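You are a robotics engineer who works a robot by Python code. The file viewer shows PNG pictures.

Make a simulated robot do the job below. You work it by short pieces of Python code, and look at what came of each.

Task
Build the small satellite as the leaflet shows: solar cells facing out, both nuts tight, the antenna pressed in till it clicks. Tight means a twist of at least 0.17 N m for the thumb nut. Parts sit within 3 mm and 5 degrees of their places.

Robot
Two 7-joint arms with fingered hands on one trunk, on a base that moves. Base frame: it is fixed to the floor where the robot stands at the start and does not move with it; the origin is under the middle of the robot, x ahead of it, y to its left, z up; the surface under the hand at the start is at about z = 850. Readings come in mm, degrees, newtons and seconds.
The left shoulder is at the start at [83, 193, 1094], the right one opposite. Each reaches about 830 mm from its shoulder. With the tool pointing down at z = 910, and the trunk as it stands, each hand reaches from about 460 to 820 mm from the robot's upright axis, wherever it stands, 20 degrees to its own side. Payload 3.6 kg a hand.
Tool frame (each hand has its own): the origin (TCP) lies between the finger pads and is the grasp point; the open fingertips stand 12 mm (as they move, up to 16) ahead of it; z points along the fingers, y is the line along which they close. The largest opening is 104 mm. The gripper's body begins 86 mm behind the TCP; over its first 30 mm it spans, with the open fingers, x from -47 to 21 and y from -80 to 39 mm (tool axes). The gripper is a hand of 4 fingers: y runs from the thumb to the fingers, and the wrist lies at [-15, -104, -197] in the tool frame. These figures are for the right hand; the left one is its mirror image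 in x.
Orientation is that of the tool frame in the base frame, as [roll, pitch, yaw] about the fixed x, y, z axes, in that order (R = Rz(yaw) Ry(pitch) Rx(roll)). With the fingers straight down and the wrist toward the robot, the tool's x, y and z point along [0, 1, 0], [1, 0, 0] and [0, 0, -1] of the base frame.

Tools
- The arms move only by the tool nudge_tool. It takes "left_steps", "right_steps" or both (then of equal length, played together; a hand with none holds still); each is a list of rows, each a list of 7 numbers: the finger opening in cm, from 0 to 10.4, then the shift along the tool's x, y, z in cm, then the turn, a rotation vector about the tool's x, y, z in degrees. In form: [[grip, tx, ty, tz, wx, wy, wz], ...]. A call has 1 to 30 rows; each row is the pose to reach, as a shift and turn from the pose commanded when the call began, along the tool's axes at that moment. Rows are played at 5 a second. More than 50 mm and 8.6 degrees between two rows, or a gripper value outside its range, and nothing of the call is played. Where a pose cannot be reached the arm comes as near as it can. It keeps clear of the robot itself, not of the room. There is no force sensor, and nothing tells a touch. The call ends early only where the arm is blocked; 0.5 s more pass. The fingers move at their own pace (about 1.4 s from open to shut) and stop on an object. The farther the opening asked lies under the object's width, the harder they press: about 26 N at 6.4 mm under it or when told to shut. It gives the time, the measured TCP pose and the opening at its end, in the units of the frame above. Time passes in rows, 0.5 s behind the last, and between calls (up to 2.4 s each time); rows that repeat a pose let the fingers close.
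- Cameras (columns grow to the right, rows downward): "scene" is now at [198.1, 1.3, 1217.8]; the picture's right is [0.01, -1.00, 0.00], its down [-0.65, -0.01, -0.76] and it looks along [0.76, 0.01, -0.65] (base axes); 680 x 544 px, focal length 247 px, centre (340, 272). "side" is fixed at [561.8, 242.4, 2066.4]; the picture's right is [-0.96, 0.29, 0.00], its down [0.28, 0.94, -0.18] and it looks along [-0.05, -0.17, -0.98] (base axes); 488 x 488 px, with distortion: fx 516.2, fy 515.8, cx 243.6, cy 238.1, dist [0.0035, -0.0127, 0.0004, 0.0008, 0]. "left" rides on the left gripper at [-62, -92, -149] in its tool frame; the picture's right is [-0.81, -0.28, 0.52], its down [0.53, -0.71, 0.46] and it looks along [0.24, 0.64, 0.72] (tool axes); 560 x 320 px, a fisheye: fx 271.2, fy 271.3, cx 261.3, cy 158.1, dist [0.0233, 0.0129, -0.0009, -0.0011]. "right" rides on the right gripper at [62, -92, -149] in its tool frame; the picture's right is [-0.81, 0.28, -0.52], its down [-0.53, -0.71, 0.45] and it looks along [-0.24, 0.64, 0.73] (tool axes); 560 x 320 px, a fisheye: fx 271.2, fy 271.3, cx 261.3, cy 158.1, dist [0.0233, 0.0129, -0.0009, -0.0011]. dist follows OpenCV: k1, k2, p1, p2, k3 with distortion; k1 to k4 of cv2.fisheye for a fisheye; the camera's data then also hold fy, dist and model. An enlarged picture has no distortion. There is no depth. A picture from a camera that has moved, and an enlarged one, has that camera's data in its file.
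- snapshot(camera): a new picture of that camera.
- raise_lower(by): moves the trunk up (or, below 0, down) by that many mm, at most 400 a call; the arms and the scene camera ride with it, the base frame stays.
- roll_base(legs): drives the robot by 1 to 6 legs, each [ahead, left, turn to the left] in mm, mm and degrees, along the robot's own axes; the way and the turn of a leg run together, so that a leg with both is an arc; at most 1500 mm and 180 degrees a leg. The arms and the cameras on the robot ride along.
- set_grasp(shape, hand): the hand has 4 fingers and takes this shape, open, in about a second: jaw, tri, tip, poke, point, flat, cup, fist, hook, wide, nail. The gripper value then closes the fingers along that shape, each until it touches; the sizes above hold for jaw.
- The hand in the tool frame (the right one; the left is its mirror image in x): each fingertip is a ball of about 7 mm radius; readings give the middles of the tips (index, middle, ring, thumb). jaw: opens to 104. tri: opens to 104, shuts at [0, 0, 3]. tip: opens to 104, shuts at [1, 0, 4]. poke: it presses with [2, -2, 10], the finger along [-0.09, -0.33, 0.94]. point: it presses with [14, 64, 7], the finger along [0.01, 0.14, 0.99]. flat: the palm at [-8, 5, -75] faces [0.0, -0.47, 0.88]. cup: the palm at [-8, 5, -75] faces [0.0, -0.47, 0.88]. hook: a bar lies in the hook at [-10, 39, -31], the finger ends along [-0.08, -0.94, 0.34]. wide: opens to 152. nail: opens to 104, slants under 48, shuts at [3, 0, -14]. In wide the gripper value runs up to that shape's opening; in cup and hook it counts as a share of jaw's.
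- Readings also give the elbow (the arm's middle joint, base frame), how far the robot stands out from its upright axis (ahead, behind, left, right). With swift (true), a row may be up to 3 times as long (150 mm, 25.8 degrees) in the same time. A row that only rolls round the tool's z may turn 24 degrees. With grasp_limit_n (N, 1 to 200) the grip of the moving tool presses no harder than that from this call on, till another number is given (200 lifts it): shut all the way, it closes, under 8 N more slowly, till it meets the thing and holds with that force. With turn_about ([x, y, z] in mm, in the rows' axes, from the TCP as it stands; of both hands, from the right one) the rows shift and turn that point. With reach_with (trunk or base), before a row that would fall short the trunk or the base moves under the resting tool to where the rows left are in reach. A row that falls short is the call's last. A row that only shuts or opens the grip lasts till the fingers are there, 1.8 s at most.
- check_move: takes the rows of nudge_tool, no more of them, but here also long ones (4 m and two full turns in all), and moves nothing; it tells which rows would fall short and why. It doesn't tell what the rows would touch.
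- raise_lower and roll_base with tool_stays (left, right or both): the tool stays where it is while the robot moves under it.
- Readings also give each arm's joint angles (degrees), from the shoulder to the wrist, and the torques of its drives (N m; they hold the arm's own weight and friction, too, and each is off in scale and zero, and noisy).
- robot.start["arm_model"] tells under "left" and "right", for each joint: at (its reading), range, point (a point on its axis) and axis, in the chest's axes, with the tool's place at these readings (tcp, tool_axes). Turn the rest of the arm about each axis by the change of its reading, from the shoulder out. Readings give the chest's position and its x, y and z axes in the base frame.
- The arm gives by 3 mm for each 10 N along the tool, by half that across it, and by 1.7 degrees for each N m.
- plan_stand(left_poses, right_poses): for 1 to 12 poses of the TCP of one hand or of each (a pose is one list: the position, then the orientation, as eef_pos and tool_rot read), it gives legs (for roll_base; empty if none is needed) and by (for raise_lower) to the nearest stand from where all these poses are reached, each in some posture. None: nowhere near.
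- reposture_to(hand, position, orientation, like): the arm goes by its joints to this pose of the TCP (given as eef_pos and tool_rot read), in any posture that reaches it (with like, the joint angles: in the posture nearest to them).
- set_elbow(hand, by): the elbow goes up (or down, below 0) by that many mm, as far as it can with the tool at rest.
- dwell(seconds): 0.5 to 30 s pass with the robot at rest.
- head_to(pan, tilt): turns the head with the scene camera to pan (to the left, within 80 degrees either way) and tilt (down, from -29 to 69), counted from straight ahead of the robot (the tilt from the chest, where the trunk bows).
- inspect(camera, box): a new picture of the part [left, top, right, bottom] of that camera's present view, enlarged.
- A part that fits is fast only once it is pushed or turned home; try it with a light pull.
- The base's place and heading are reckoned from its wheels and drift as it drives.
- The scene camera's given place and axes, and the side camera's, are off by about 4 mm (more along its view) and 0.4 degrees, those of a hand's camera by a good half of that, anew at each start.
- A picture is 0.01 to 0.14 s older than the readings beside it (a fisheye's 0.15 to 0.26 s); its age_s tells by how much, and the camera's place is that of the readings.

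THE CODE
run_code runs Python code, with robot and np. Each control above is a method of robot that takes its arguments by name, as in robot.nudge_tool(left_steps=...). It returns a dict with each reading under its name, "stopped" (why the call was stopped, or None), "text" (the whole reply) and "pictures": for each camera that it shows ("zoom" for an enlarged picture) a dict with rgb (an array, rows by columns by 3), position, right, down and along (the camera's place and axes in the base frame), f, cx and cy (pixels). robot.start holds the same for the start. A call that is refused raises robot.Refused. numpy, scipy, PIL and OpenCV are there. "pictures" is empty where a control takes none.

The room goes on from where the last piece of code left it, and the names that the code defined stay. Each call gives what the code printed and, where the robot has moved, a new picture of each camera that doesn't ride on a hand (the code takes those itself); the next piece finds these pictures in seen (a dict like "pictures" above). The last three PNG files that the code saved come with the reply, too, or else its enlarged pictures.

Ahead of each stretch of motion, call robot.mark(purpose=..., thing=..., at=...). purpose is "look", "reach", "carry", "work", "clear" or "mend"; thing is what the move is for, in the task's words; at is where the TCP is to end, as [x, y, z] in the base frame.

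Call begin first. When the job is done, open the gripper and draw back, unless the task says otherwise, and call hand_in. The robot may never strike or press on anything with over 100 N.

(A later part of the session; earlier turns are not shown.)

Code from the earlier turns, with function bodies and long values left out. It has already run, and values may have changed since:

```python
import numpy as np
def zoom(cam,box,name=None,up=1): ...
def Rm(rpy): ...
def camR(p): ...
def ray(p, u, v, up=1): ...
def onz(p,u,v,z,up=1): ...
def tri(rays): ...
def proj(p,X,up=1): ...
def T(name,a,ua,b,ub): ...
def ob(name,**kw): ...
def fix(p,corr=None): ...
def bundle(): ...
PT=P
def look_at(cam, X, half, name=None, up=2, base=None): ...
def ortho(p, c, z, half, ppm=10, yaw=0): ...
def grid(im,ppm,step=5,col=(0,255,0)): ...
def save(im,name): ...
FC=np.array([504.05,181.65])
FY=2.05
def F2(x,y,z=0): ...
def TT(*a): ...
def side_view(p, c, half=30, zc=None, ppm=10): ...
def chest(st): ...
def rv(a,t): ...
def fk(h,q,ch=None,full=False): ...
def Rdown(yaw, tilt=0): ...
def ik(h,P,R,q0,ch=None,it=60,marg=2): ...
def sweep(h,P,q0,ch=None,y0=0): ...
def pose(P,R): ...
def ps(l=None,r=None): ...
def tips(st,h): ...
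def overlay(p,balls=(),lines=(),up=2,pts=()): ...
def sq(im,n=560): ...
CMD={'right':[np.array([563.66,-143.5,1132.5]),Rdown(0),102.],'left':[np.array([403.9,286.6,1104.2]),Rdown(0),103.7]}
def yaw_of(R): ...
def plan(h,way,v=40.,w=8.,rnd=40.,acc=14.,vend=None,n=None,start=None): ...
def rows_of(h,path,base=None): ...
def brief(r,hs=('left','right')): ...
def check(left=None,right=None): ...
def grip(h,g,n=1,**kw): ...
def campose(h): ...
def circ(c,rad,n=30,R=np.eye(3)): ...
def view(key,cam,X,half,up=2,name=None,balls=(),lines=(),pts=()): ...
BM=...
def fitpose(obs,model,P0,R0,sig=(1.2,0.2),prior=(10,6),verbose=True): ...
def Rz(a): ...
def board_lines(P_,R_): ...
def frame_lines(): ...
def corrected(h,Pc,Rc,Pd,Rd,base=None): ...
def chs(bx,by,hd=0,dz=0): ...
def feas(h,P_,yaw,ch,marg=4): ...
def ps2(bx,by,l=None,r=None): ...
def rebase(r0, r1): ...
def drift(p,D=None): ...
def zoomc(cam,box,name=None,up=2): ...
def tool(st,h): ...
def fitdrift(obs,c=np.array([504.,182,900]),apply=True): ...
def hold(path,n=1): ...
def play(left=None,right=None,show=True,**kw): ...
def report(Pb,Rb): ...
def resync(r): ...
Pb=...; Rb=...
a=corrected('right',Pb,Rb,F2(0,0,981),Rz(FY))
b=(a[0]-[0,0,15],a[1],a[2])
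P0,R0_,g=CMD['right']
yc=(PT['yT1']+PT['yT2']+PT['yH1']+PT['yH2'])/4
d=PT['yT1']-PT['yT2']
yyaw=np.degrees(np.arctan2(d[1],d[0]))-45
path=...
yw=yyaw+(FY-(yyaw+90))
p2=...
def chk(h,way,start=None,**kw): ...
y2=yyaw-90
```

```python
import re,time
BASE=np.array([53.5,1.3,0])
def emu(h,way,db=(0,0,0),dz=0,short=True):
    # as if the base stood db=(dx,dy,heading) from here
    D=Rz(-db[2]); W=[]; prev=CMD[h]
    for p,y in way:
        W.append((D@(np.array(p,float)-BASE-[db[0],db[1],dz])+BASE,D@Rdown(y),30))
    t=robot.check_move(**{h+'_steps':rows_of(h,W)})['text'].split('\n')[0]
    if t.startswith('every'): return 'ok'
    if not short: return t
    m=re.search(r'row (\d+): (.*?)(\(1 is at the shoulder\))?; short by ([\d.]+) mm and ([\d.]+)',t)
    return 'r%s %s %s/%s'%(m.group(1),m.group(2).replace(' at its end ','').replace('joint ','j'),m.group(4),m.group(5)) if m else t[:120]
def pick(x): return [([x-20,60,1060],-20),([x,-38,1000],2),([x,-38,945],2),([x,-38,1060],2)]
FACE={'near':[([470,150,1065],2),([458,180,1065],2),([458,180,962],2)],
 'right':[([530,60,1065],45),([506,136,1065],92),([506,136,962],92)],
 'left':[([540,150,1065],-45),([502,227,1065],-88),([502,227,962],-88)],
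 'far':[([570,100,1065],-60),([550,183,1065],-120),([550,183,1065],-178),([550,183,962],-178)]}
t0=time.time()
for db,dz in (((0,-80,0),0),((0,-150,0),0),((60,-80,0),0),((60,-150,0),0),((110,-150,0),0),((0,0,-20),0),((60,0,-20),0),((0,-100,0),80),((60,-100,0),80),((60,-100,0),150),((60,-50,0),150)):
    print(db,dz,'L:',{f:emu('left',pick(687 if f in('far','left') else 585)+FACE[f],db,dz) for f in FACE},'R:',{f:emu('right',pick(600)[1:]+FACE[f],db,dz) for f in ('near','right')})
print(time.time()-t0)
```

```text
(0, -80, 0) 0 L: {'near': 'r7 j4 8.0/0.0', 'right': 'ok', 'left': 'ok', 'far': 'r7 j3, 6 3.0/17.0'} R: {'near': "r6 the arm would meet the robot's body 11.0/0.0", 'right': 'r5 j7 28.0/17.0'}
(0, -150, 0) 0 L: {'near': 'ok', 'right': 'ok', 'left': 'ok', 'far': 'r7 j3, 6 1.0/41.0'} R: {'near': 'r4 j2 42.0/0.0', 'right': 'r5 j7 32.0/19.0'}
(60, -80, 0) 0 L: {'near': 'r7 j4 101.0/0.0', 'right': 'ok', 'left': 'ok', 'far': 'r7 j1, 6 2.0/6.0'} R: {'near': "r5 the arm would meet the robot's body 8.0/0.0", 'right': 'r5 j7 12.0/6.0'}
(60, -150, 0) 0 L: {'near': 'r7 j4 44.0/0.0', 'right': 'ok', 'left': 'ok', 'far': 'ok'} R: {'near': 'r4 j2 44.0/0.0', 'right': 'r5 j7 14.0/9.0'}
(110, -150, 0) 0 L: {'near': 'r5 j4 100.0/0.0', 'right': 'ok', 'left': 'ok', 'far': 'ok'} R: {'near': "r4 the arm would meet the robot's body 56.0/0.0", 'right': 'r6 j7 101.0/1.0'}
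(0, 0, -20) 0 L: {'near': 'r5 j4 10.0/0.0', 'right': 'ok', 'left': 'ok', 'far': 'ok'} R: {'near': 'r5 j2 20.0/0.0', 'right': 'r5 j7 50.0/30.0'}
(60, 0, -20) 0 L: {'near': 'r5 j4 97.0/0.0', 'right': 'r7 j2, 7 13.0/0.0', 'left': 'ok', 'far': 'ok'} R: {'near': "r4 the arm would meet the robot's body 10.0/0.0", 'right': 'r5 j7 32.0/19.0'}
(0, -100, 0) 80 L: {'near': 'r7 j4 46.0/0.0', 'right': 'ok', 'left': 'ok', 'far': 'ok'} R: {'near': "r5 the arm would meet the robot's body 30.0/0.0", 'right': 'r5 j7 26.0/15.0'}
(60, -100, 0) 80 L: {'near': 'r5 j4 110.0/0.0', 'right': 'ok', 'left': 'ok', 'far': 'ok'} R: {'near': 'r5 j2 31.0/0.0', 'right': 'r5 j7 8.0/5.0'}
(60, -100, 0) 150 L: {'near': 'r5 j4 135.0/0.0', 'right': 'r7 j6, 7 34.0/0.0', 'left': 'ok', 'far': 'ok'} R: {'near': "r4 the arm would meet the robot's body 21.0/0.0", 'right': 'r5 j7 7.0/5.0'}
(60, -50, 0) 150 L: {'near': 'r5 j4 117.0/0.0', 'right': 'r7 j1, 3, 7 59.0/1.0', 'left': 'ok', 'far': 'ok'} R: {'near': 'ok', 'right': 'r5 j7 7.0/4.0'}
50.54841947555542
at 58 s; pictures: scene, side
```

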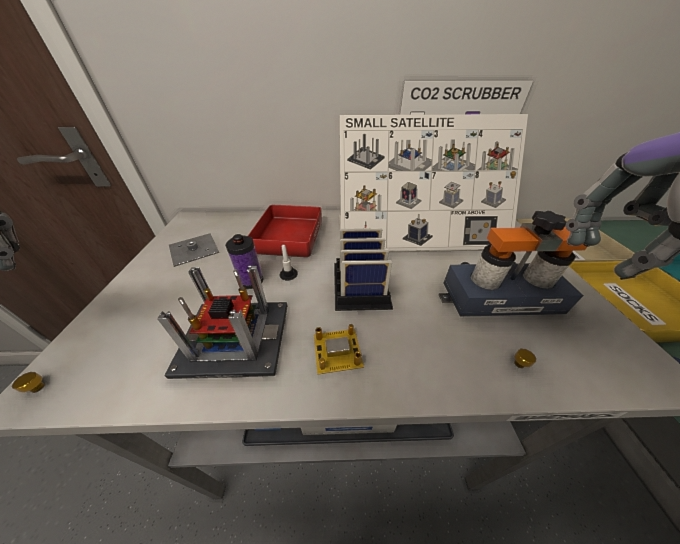

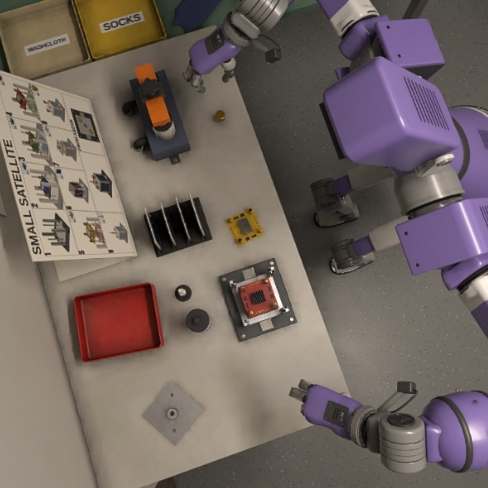

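```python
OTHER={'yel':('left',[([470,120,1060],0),([yc[0],yc[1],985],9.3),([yc[0],yc[1],862],9.3),([yc[0],yc[1],1020],9.3),([504,182,1035],-88),([504,182,950],-88)]),
'lid':('left',[([761,370,960],-45),([761,370,865],-45),([761,370,1020],-45),([504,182,1020],13),([504,182,980],13)]),
'lid2':('left',[([761,370,960],-10),([761,370,865],-10),([761,370,1020],-10),([504,182,1020],-132),([504,182,980],-132)]),
'nutL':('left',[([417,440,960],0),([417,440,868],0),([417,440,1020],0),([476,208,1020],60),([476,208,985],60),([476,208,985],-30),([476,208,985],-120)]),
'turnFR':('left',[([532,156,1020],60),([532,156,985],60),([532,156,985],-30),([532,156,985],-120)]),
'nutR':('right',[([460,-276,960],0),([460,-276,868],0),([460,-276,1020],0),([532,156,1020],55),([532,156,985],55),([532,156,985],10)]),
'ant':('left',[([667,118,980],0),([667,118,875],0),([667,118,1030],0),([504,182,1030],-30),([504,182,990],-30)])}
for db in ((-20,0,-20),(-15,-30,-18),(-20,-20,-22),(-35,0,-25),(0,-50,-15)):
    print(db,{f:emu('left',pick(687 if f in('far','left') else 585)+FACE[f],db) for f in FACE},{k:emu(h,w,db) for k,(h,w) in OTHER.items()})
```

```text
(-20, 0, -20) {'near': 'r7 j4 97.0/0.0', 'right': 'ok', 'left': 'ok', 'far': 'ok'} {'yel': 'ok', 'lid': 'r3 the arm is stretched 49.0/0.0', 'lid2': 'ok', 'nutL': 'r4 j4 93.0/23.0', 'turnFR': 'ok', 'nutR': "r6 the arm would meet the robot's body 1.0/7.0", 'ant': 'ok'}
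(-15, -30, -18) {'near': 'r7 j4 88.0/0.0', 'right': 'ok', 'left': 'ok', 'far': 'ok'} {'yel': 'r2 j4 102.0/7.0', 'lid': 'r1 the arm is stretched 16.0/0.0', 'lid2': 'ok', 'nutL': 'r6 j4 2.0/82.0', 'turnFR': 'ok', 'nutR': "r6 the arm would meet the robot's body 0.0/19.0", 'ant': 'ok'}
(-20, -20, -22) {'near': 'r7 j4, 6 94.0/0.0', 'right': 'ok', 'left': 'ok', 'far': 'ok'} {'yel': 'r2 j4 124.0/8.0', 'lid': 'r1 the arm is stretched 11.0/0.0', 'lid2': 'ok', 'nutL': 'r6 j4 2.0/87.0', 'turnFR': 'ok', 'nutR': "r4 the arm would meet the robot's body 17.0/2.0", 'ant': 'ok'}
(-35, 0, -25) {'near': 'r7 j4, 6 90.0/0.0', 'right': 'ok', 'left': 'ok', 'far': 'ok'} {'yel': 'ok', 'lid': 'r1 the arm is stretched 11.0/1.0', 'lid2': 'ok', 'nutL': 'r2 j1, 2 41.0/0.0', 'turnFR': 'ok', 'nutR': "r4 the arm would meet the robot's body 27.0/3.0", 'ant': 'ok'}
(0, -50, -15) {'near': 'r7 j4 90.0/0.0', 'right': 'ok', 'left': 'ok', 'far': 'ok'} {'yel': 'r2 j4 124.0/8.0', 'lid': 'r1 the arm is stretched 17.0/0.0', 'lid2': 'ok', 'nutL': 'r6 j4 1.0/88.0', 'turnFR': 'ok', 'nutR': "r6 the arm would meet the robot's body 0.0/18.0", 'ant': 'ok'}
at 58 s; pictures: scene, side
```

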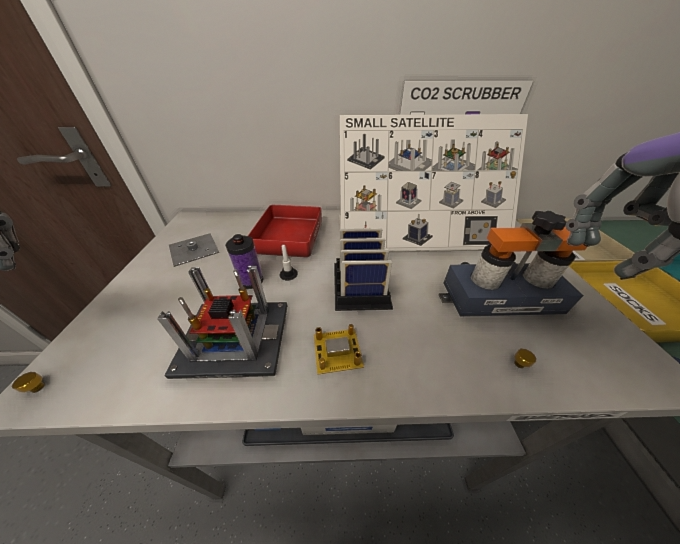

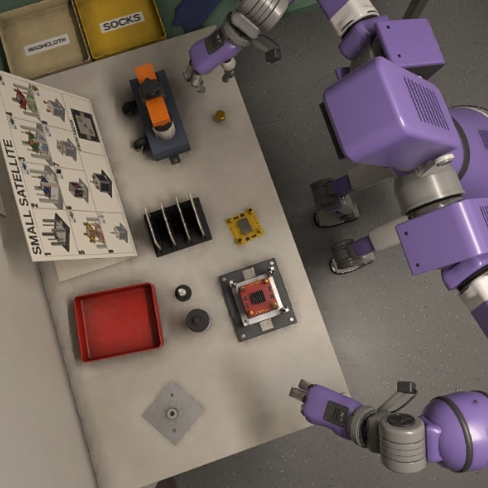

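```python
robot.mark(purpose='reach',thing='yellow board',at=[482,7,863])
path=plan('right',[([480,-60,1020],Rdown(-60),50),([yc[0]+1,yc[1],960],Rdown(y2),50),([yc[0]+1,yc[1],895],Rdown(y2),50)])
_=check(right=path+plan('right',[([yc[0],yc[1],862],Rdown(y2),50)],start=path[-1]))
if _['text'].startswith('every'):
    r=play(right=hold(path))
    B=[(t,7) for t in tips(r,'right')]
    Ls=board_lines(np.array([yc[0],yc[1],848.25]),Rz(yyaw+90))
    a=view('r','right',yc,85,1.5,balls=B,lines=Ls); b=view('s','scene',yc,42,1.5,balls=B,lines=Ls)
    save(np.hstack([sq(a,700),sq(b,700)]),'a.png')
```

```text
every row is in reach
right fingertips at the last pose, as now bent (base frame): [[494.0, -17.0, 859.0], [477.0, -20.0, 860.0], [455.0, 10.0, 918.0], [477.0, 34.0, 860.0]]
t 62.1 stopped: None | base [53.5, 1.3, -0.0] chest [118.9, -0.4, 1105.5]
  right [482.15   7.   894.81] yaw -80.5 err [-0.47 -0.46 -0.19] [-0.13  0.18  0.19] grip 49.6 
    tips [[9.0, 32.4, 4.0], [-8.7, 32.1, 3.8], [-24.9, -7.5, -55.2], [0.2, -32.3, 3.5]] 
    q [143.6, -0.7, -110.9, 98.7, -76.0, 104.0, -7.7] elbow [431.1, -162.1, 1193.0] 
    tq [16.54, 1.78, 5.54, -1.24, -0.16, 0.57, 0.07]
at 62 s; pictures: scene, side, a.png
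```

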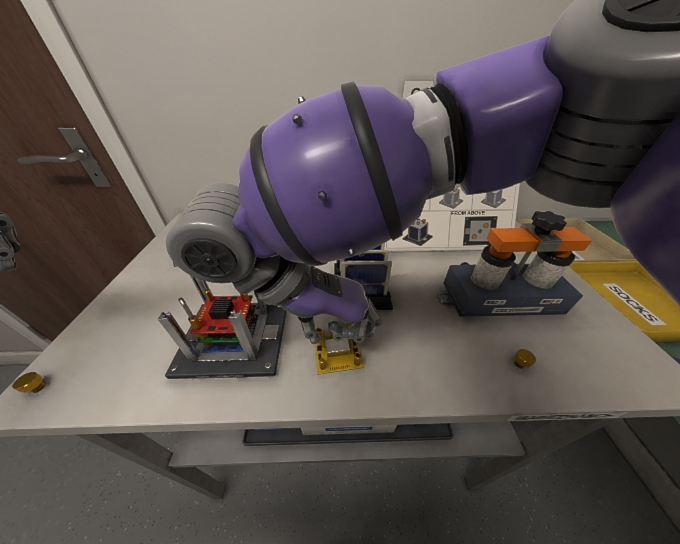

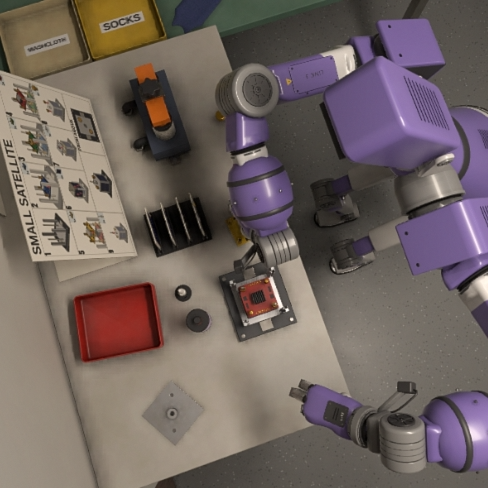

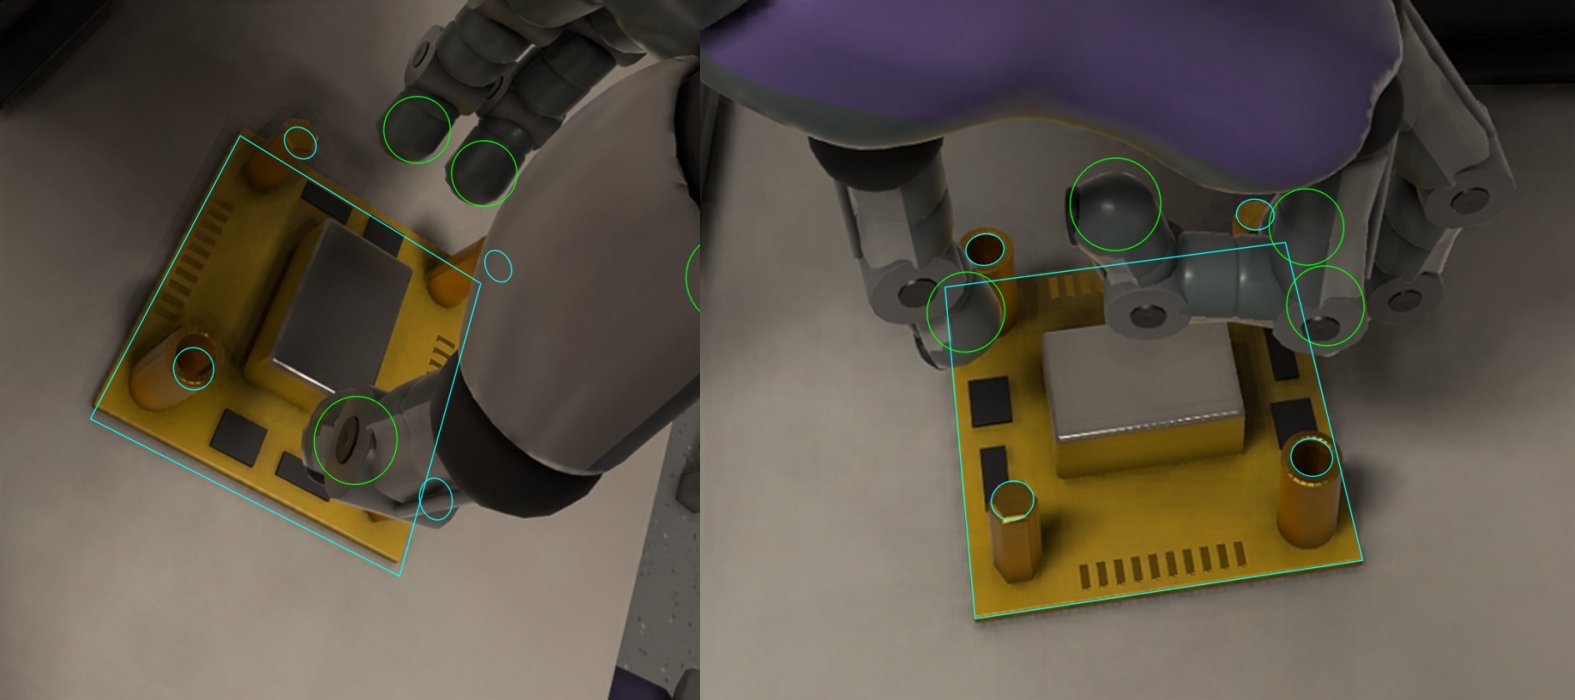

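```python
r=play(right=plan('right',[([yc[0]+0.7,yc[1]-1.2,863.2],Rdown(y2),50)],v=15,acc=8),show=False)
r=grip('right',22,grasp_limit_n=15)
robot.mark(purpose='carry',thing='yellow board',at=[504,182,953])
P0,R0_,g=CMD['right']
r=play(right=hold(plan('right',[(P0+[0,0,45],R0_,22)],v=20,acc=8)))
B=[(t,7) for t in tips(r,'right')]
Ls=board_lines(np.array([yc[0],yc[1],848.25+45]),Rz(yyaw+90))
a=view('r','right',yc+[0,0,45],95,1.5,balls=B,lines=Ls); b=view('s','scene',yc+[0,0,45],45,1.5,balls=B,lines=Ls)
save(np.hstack([sq(a,600),sq(b,600)]),'a.png')
path=plan('right',[([484,10,1000],Rdown(y2+10),22),([495,80,1035],Rdown(-35),22),([504.8,181.8,1032],Rdown(FY),22),([504.8,181.8,1005],Rdown(FY),22)],rnd=50)
print(len(path)); _=check(right=path+plan('right',[([504.3,181.5,950],Rdown(FY),14)],start=path[-1]))
```

```text
t 64.5 stopped: None | base [53.5, 1.3, -0.0] chest [118.9, -0.4, 1105.5]
  right [480.35   5.4  863.71] yaw -80.5 err [-1.97 -0.86  0.51] [-0.03  0.2   0.19] grip 33.6 
    tips [[8.5, 22.8, 2.7], [-8.2, 22.8, 3.0], [-25.1, -7.3, -60.6], [-0.3, -22.5, 1.6]] 
    q [140.3, -1.6, -113.2, 98.5, -78.7, 101.8, -6.2] elbow [433.5, -160.1, 1177.2] 
    tq [16.13, 0.87, 5.23, -1.17, -0.2, 0.54, 0.06]
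t 65.9 stopped: None | base [53.5, 1.3, -0.0] chest [118.9, -0.3, 1105.5]
  right [482.55   8.6  909.01] yaw -80.5 err [0.23 2.34 0.81] [-0.03  0.2   0.19] grip 32.7 
    tips [[9.9, 23.0, 4.2], [-8.4, 22.9, 2.8], [-26.0, -5.3, -65.4], [-0.3, -22.6, 2.8]] 
    q [144.6, -0.2, -109.2, 98.5, -75.1, 105.7, -8.3] elbow [425.6, -166.0, 1200.1] 
    tq [16.27, 1.98, 5.42, -2.0, -0.18, 0.61, 0.07]
16
every row is in reach
right fingertips at the last pose, as now bent (base frame): [[527.0, 191.0, 947.0], [527.0, 173.0, 948.0], [500.0, 156.0, 1016.0], [481.0, 180.0, 949.0]]
at 66 s; pictures: scene, side, a.png
```

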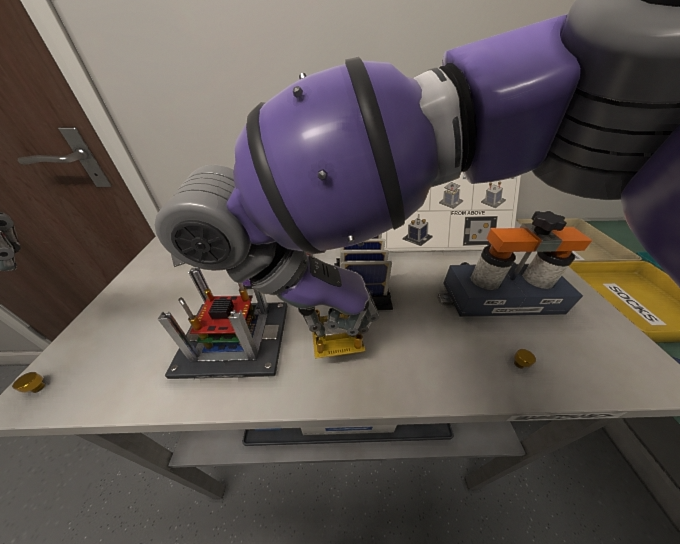

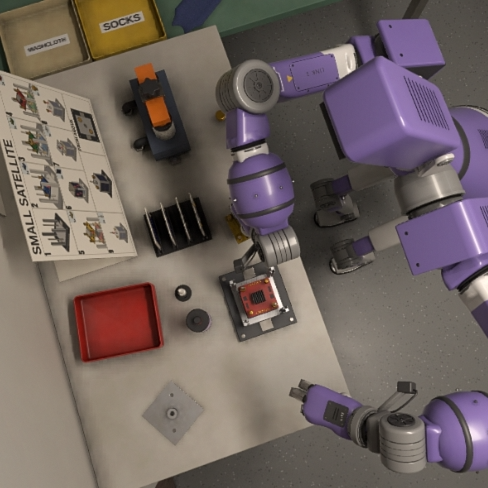

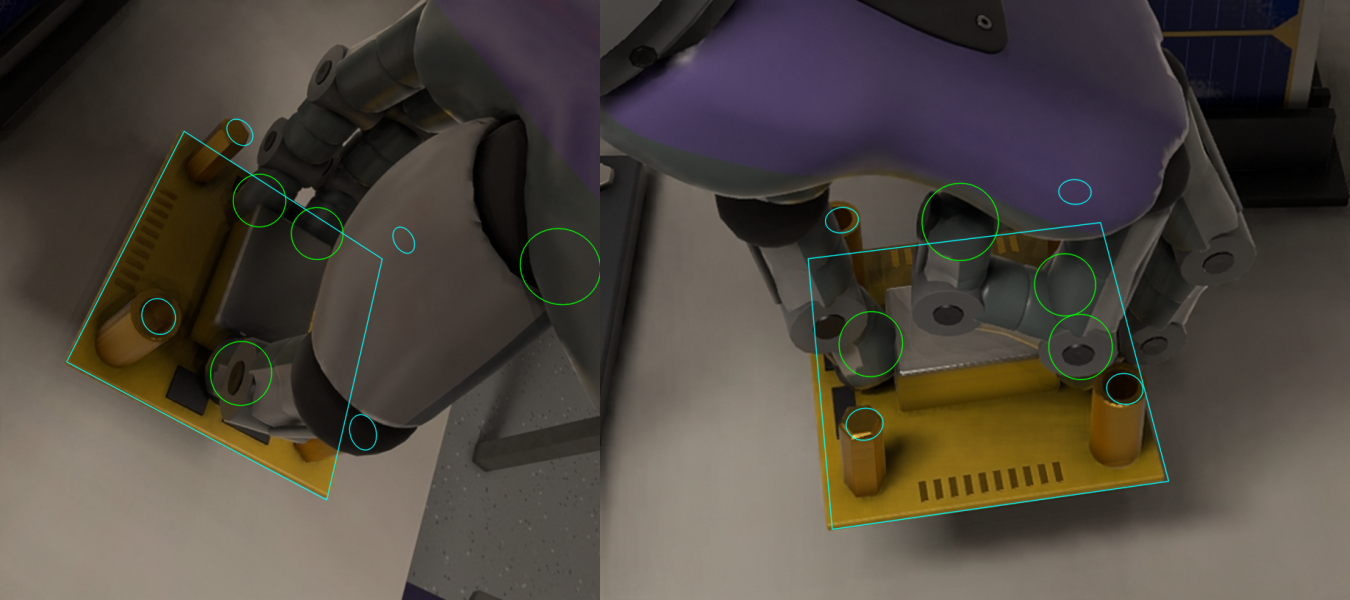

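```python
r=play(right=hold(path))
c=F2(0,0,985)
view('l','left',c,70,2,'a.png'); view('s','scene',c,62,1.6,'b.png');
```

```text
t 69.5 stopped: None | base [53.5, 1.3, -0.0] chest [118.8, -0.4, 1105.9]
  right [ 504.    183.71 1004.81] yaw 2.0 err [-0.8   1.91 -0.19] [ 0.19  0.21 -0.03] grip 32.6 
    tips [[7.1, 23.1, 3.6], [-8.4, 22.9, 2.8], [-25.0, -4.9, -65.2], [0.1, -23.1, 3.9]] 
    q [147.8, -7.4, -92.4, 92.5, -102.2, 88.2, -81.5] elbow [415.4, -123.6, 1223.2] 
    tq [14.65, 2.98, 6.0, -2.12, -0.8, -0.08, 0.12]
at 70 s; pictures: scene, side, a.png, b.png
```

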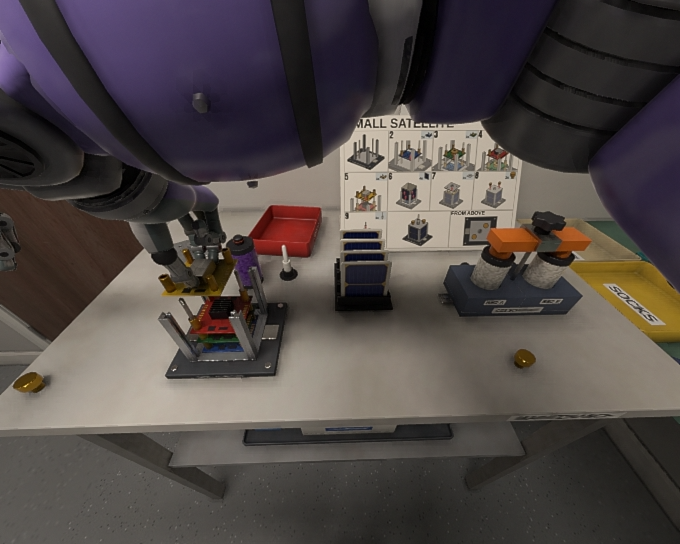

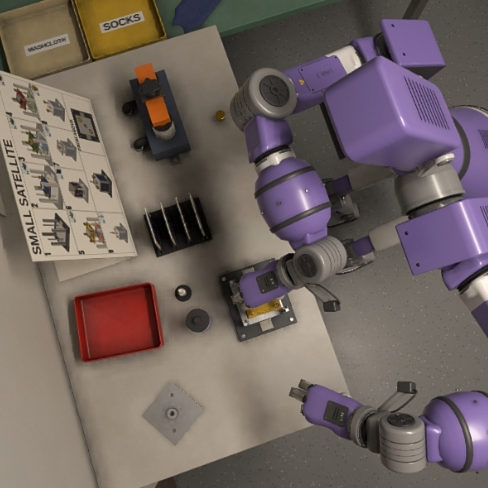

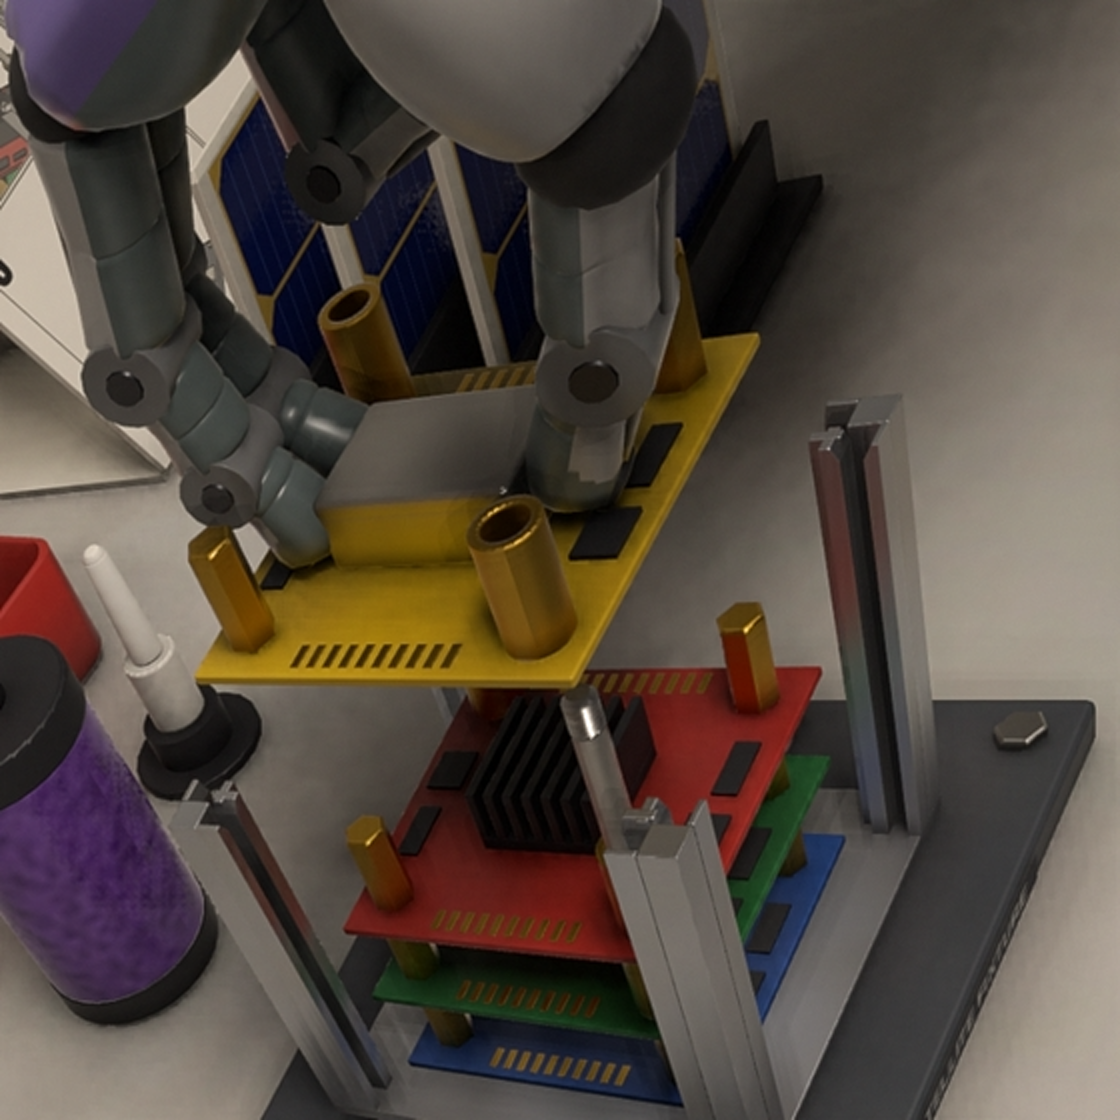

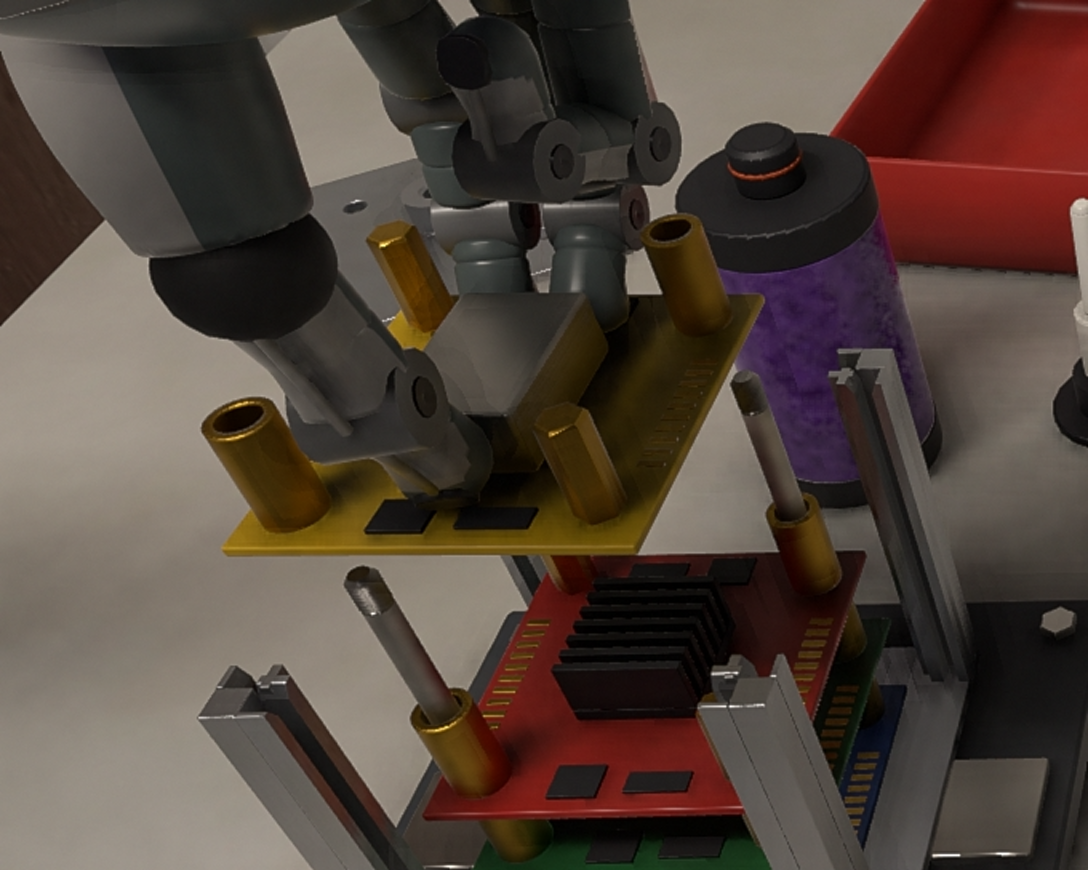

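```python
obs={'l':{'NL':(576,682),'NR':(758,334),'FL':(197,678),'tNL':(507,522),'tFR':(349,305),'hFL':(209,543),'railNL':(662,841),'railNR':(878,411),'railFL':(187,816),'boltNR':(1020,729),'rodNL':(578,692)},
 's':{'NL':(223,548),'NR':(638,549),'FR':(764,295),'tNL':(239,418),'tFR':(670,231),'hNR':(560,417),'hFL':(391,234),'railNL':(227,702),'railNR':(754,691),'railFR':(878,360),'boltFR':(1058,622),'rodNL':(361,577),'rodFR':(745,379)}}
Pb,Rb=fitpose(obs,BM,F2(0,0,990),Rz(FY),sig=(1.2,0.2)); report(Pb,Rb)
a=corrected('right',Pb,Rb,F2(0,0,981),Rz(FY))
b=(a[0]-[0,0,15],a[1],a[2])
if np.linalg.norm(Pb[:2]-FC)<6:
    r=play(right=hold(plan('right',[a,b],v=6,acc=4,rnd=3)))
    view('s','scene',F2(0,0,970),55,1.3,'a.png',lines=board_lines(F2(0,0,966),Rz(FY)));
```

```text
pose [503.07 184.98 990.67] rpy [-0.39  0.34  0.86] sd [0.24 0.19 0.23 0.23 0.24 0.17] rms px 2.13
  view l shift(world) [-0.7   0.47 -0.6 ] rot [ 0.06  0.13 -0.14]
  view s shift(world) [-0.27 -0.4   0.71] rot [ 0.05 -0.05 -0.11]
  big: [('l', 'railNR', array([-3.4, -3.1])), ('s', 'NL', array([0.9, 3.5]))]
   tube bottoms - rods [-0.43  3.85 14.7 ] [-1.62  2.76 14.69]
t 71.2 stopped: None | base [53.5, 1.3, -0.0] chest [117.1, -0.3, 1107.9]
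  right [503.8  179.91 981.01] yaw 2.9 err [-1.97  1.5   0.7 ] [-0.08 -0.05 -0.33] grip 32.6 
    tips [[7.1, 23.1, 3.6], [-8.4, 22.9, 2.8], [-25.0, -4.9, -65.2], [0.1, -23.1, 3.9]] 
    q [142.5, -6.2, -92.2, 95.7, -108.0, 89.4, -80.3] elbow [423.9, -129.6, 1202.4] 
    tq [14.6, 2.6, 5.29, -1.66, -0.33, 0.37, -0.04]
at 71 s; pictures: scene, side, a.png
```

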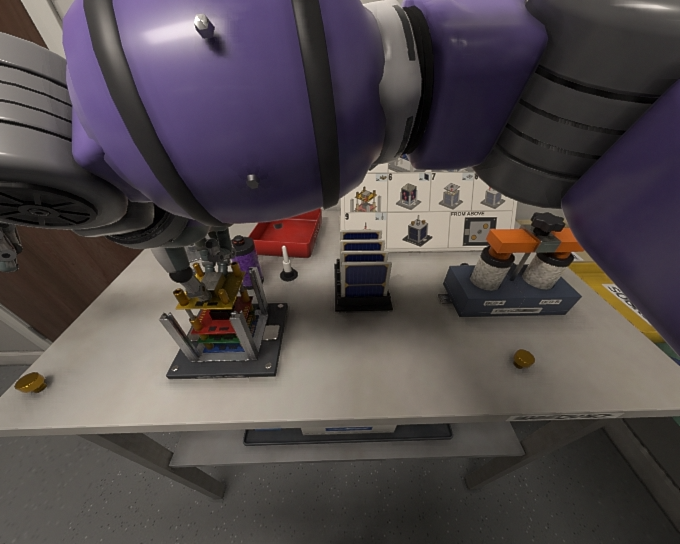

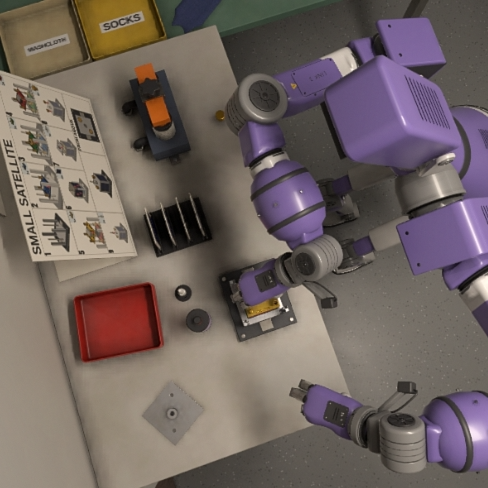

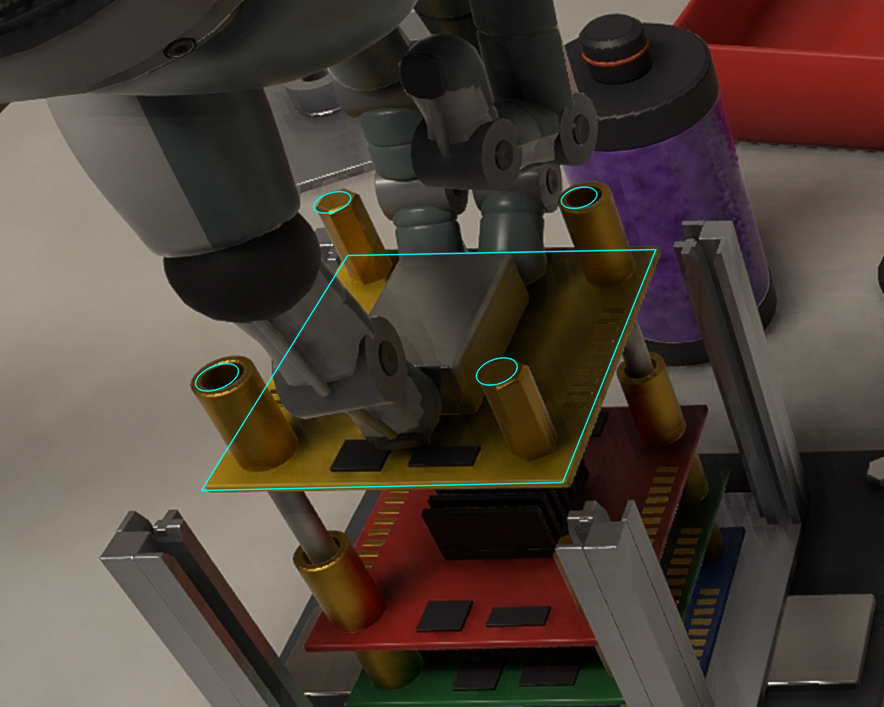

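```python
P0,R0_,g=CMD['right']
r=play(right=plan('right',[(P0+[-0.3,0.3,-28],R0_,22)],v=10,acc=5),show=False)
robot.mark(purpose='clear',thing='yellow board',at=[505,179,1010])
P0,R0_,g=CMD['right']
p4c=(PT['p4L']+PT['p4R'])/2
path=[(P0,R0_,46)]+plan('right',[(P0+[0,0,75],R0_,46),([600,50,1030],Rdown(2),30),([p4c[0],p4c[1],1020],Rdown(1.6),16),([p4c[0],p4c[1],985],Rdown(1.6),16)],start=(P0,R0_,46))
ck=check(right=path+plan('right',[([p4c[0],p4c[1],945],Rdown(1.6),16),([p4c[0],p4c[1],1060],Rdown(1.6),16),([458,180,1075],Rdown(2),16),([458,180,960],Rdown(2),16)],start=path[-1],rnd=5))
r=play(right=path[:4],show=False) if False else None
```

```text
every row is in reach
right fingertips at the last pose, as now bent (base frame): [[480.0, 188.0, 958.0], [481.0, 171.0, 958.0], [454.0, 154.0, 1026.0], [435.0, 179.0, 958.0]]
at 73 s; pictures: scene, side
```

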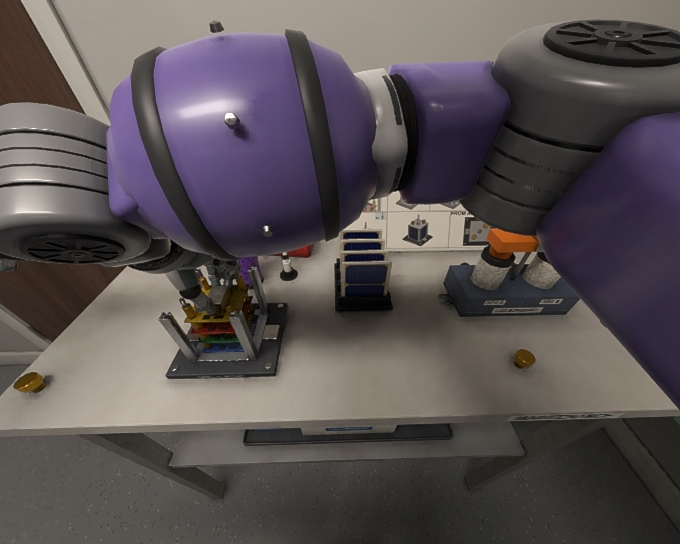

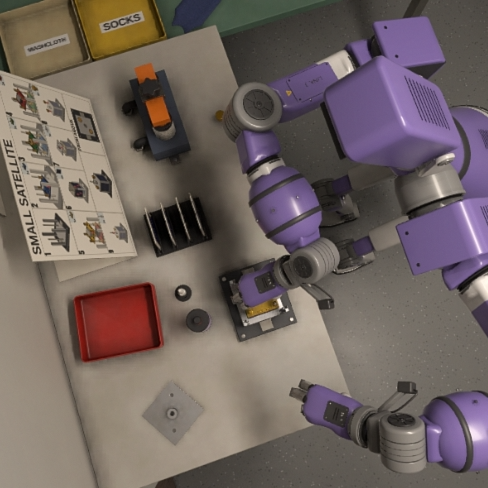

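```python
r=play(right=path[:6],show=False) if False else None
robot.mark(purpose='reach',thing='solar panel for the near face',at=[687,-37,945])
r=play(right=hold(path))
view('s0','scene',F2(0,0,940),62,1.3,'a.png',lines=board_lines(F2(0,0,937.4),Rz(FY)))
B=[(t,7) for t in tips(r,'right')]
Ls=[[PT['p%dL'%i],PT['p%dR'%i]] for i in (1,2,3,4)]
view('r','right',p4c+[-10,0,0],100,1.6,'b.png',balls=B,lines=Ls); view('l','left',p4c+[-40,0,-20],45,1.6,'c.png',balls=B,lines=Ls);
```

```text
t 77.0 stopped: None | base [53.5, 1.3, -0.0] chest [119.4, 0.5, 1103.4]
  right [686.66 -37.94 984.71] yaw 1.6 err [-0.68 -0.85 -0.29] [-0.09 -0.2   0.02] grip 16.9 
    tips [[8.0, 15.3, 3.5], [-8.6, 15.4, 3.5], [-25.2, -6.9, -54.9], [-0.2, -15.2, 2.3]] 
    q [136.7, 24.4, -93.6, 86.8, -110.8, 75.1, -115.9] elbow [422.6, -297.6, 1160.2] 
    tq [19.1, -1.16, 6.47, -1.01, -0.67, -0.46, 0.09]
at 77 s; pictures: scene, side, a.png, b.png, c.png
```

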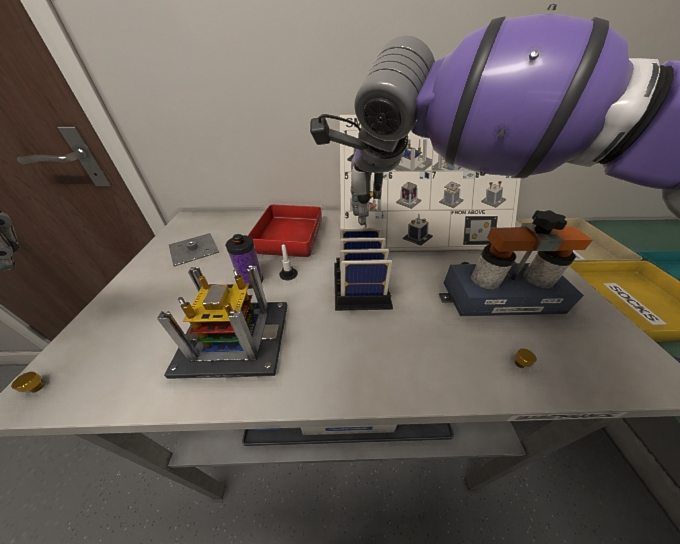

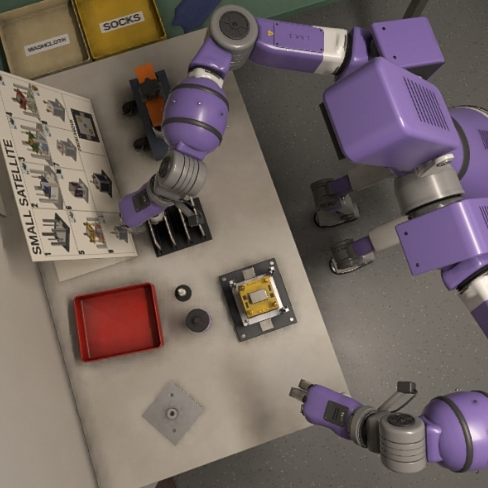

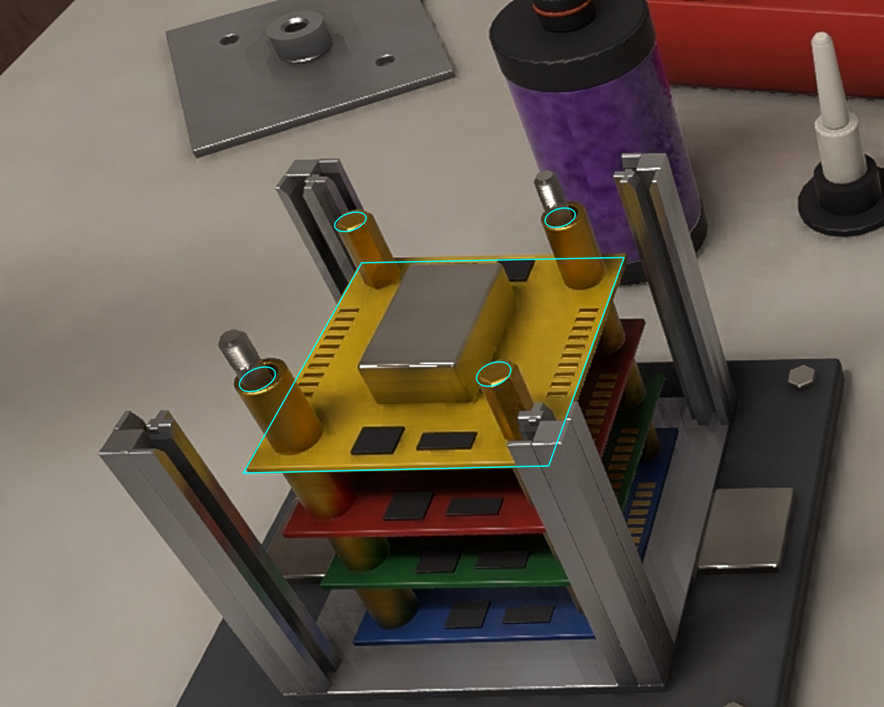

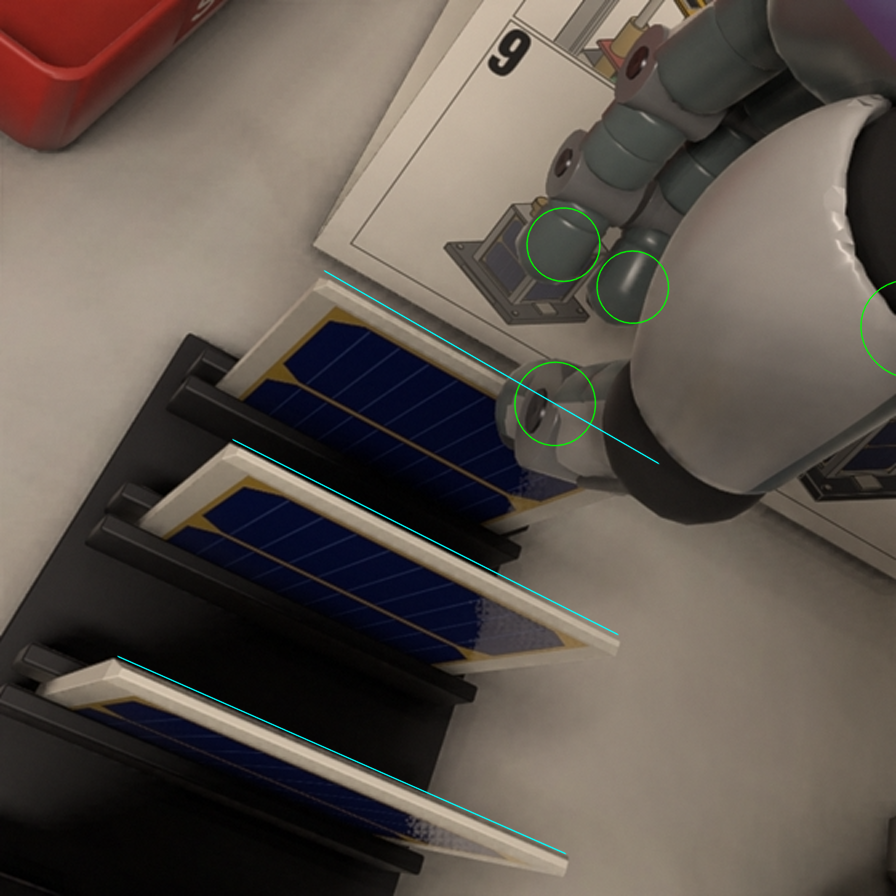

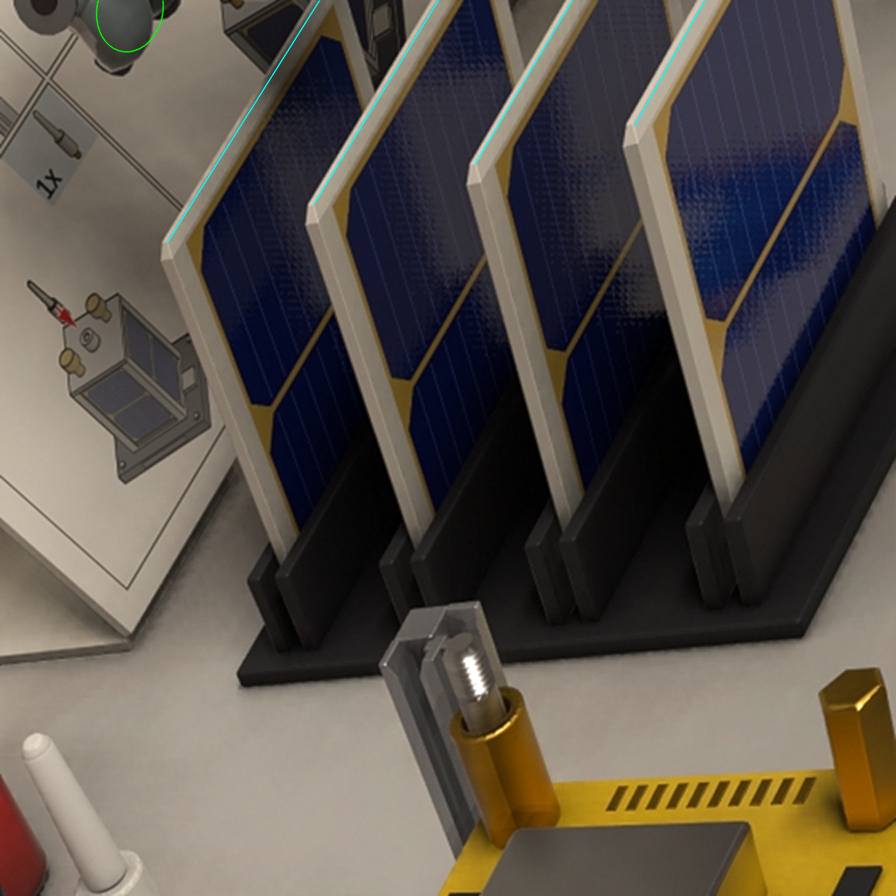

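```python
r=play(right=plan('right',[([p4c[0]-0.8,p4c[1]-0.3,944],Rdown(1.6),16)],v=15,acc=8),show=False)
r=grip('right',0,grasp_limit_n=12)
B=[(t,7) for t in tips(r,'right')]
a=view('l','left',p4c+[-10,0,-25],45,1.6,balls=B,lines=Ls); b=view('r','right',p4c+[0,0,-10],100,1.6,balls=B,lines=Ls)
save(np.hstack([sq(a,750),sq(b,750)]),'a.png')
```

```text
t 80.0 stopped: None | base [53.5, 1.3, -0.0] chest [119.5, 0.5, 1103.4]
  right [686.56 -37.34 944.71] yaw 1.6 err [0.02 0.05 0.71] [-0.09 -0.2   0.02] grip 0.1 
    tips [[8.1, 8.0, 4.1], [-8.3, 8.3, 3.9], [-25.0, -6.6, -60.5], [-0.4, -5.0, 2.3]] 
    q [133.1, 25.1, -95.6, 89.0, -114.9, 72.4, -112.7] elbow [422.3, -301.8, 1141.0] 
    tq [19.08, -0.52, 7.03, -0.61, -0.66, -0.38, 0.11]
at 80 s; pictures: scene, side, a.png
```

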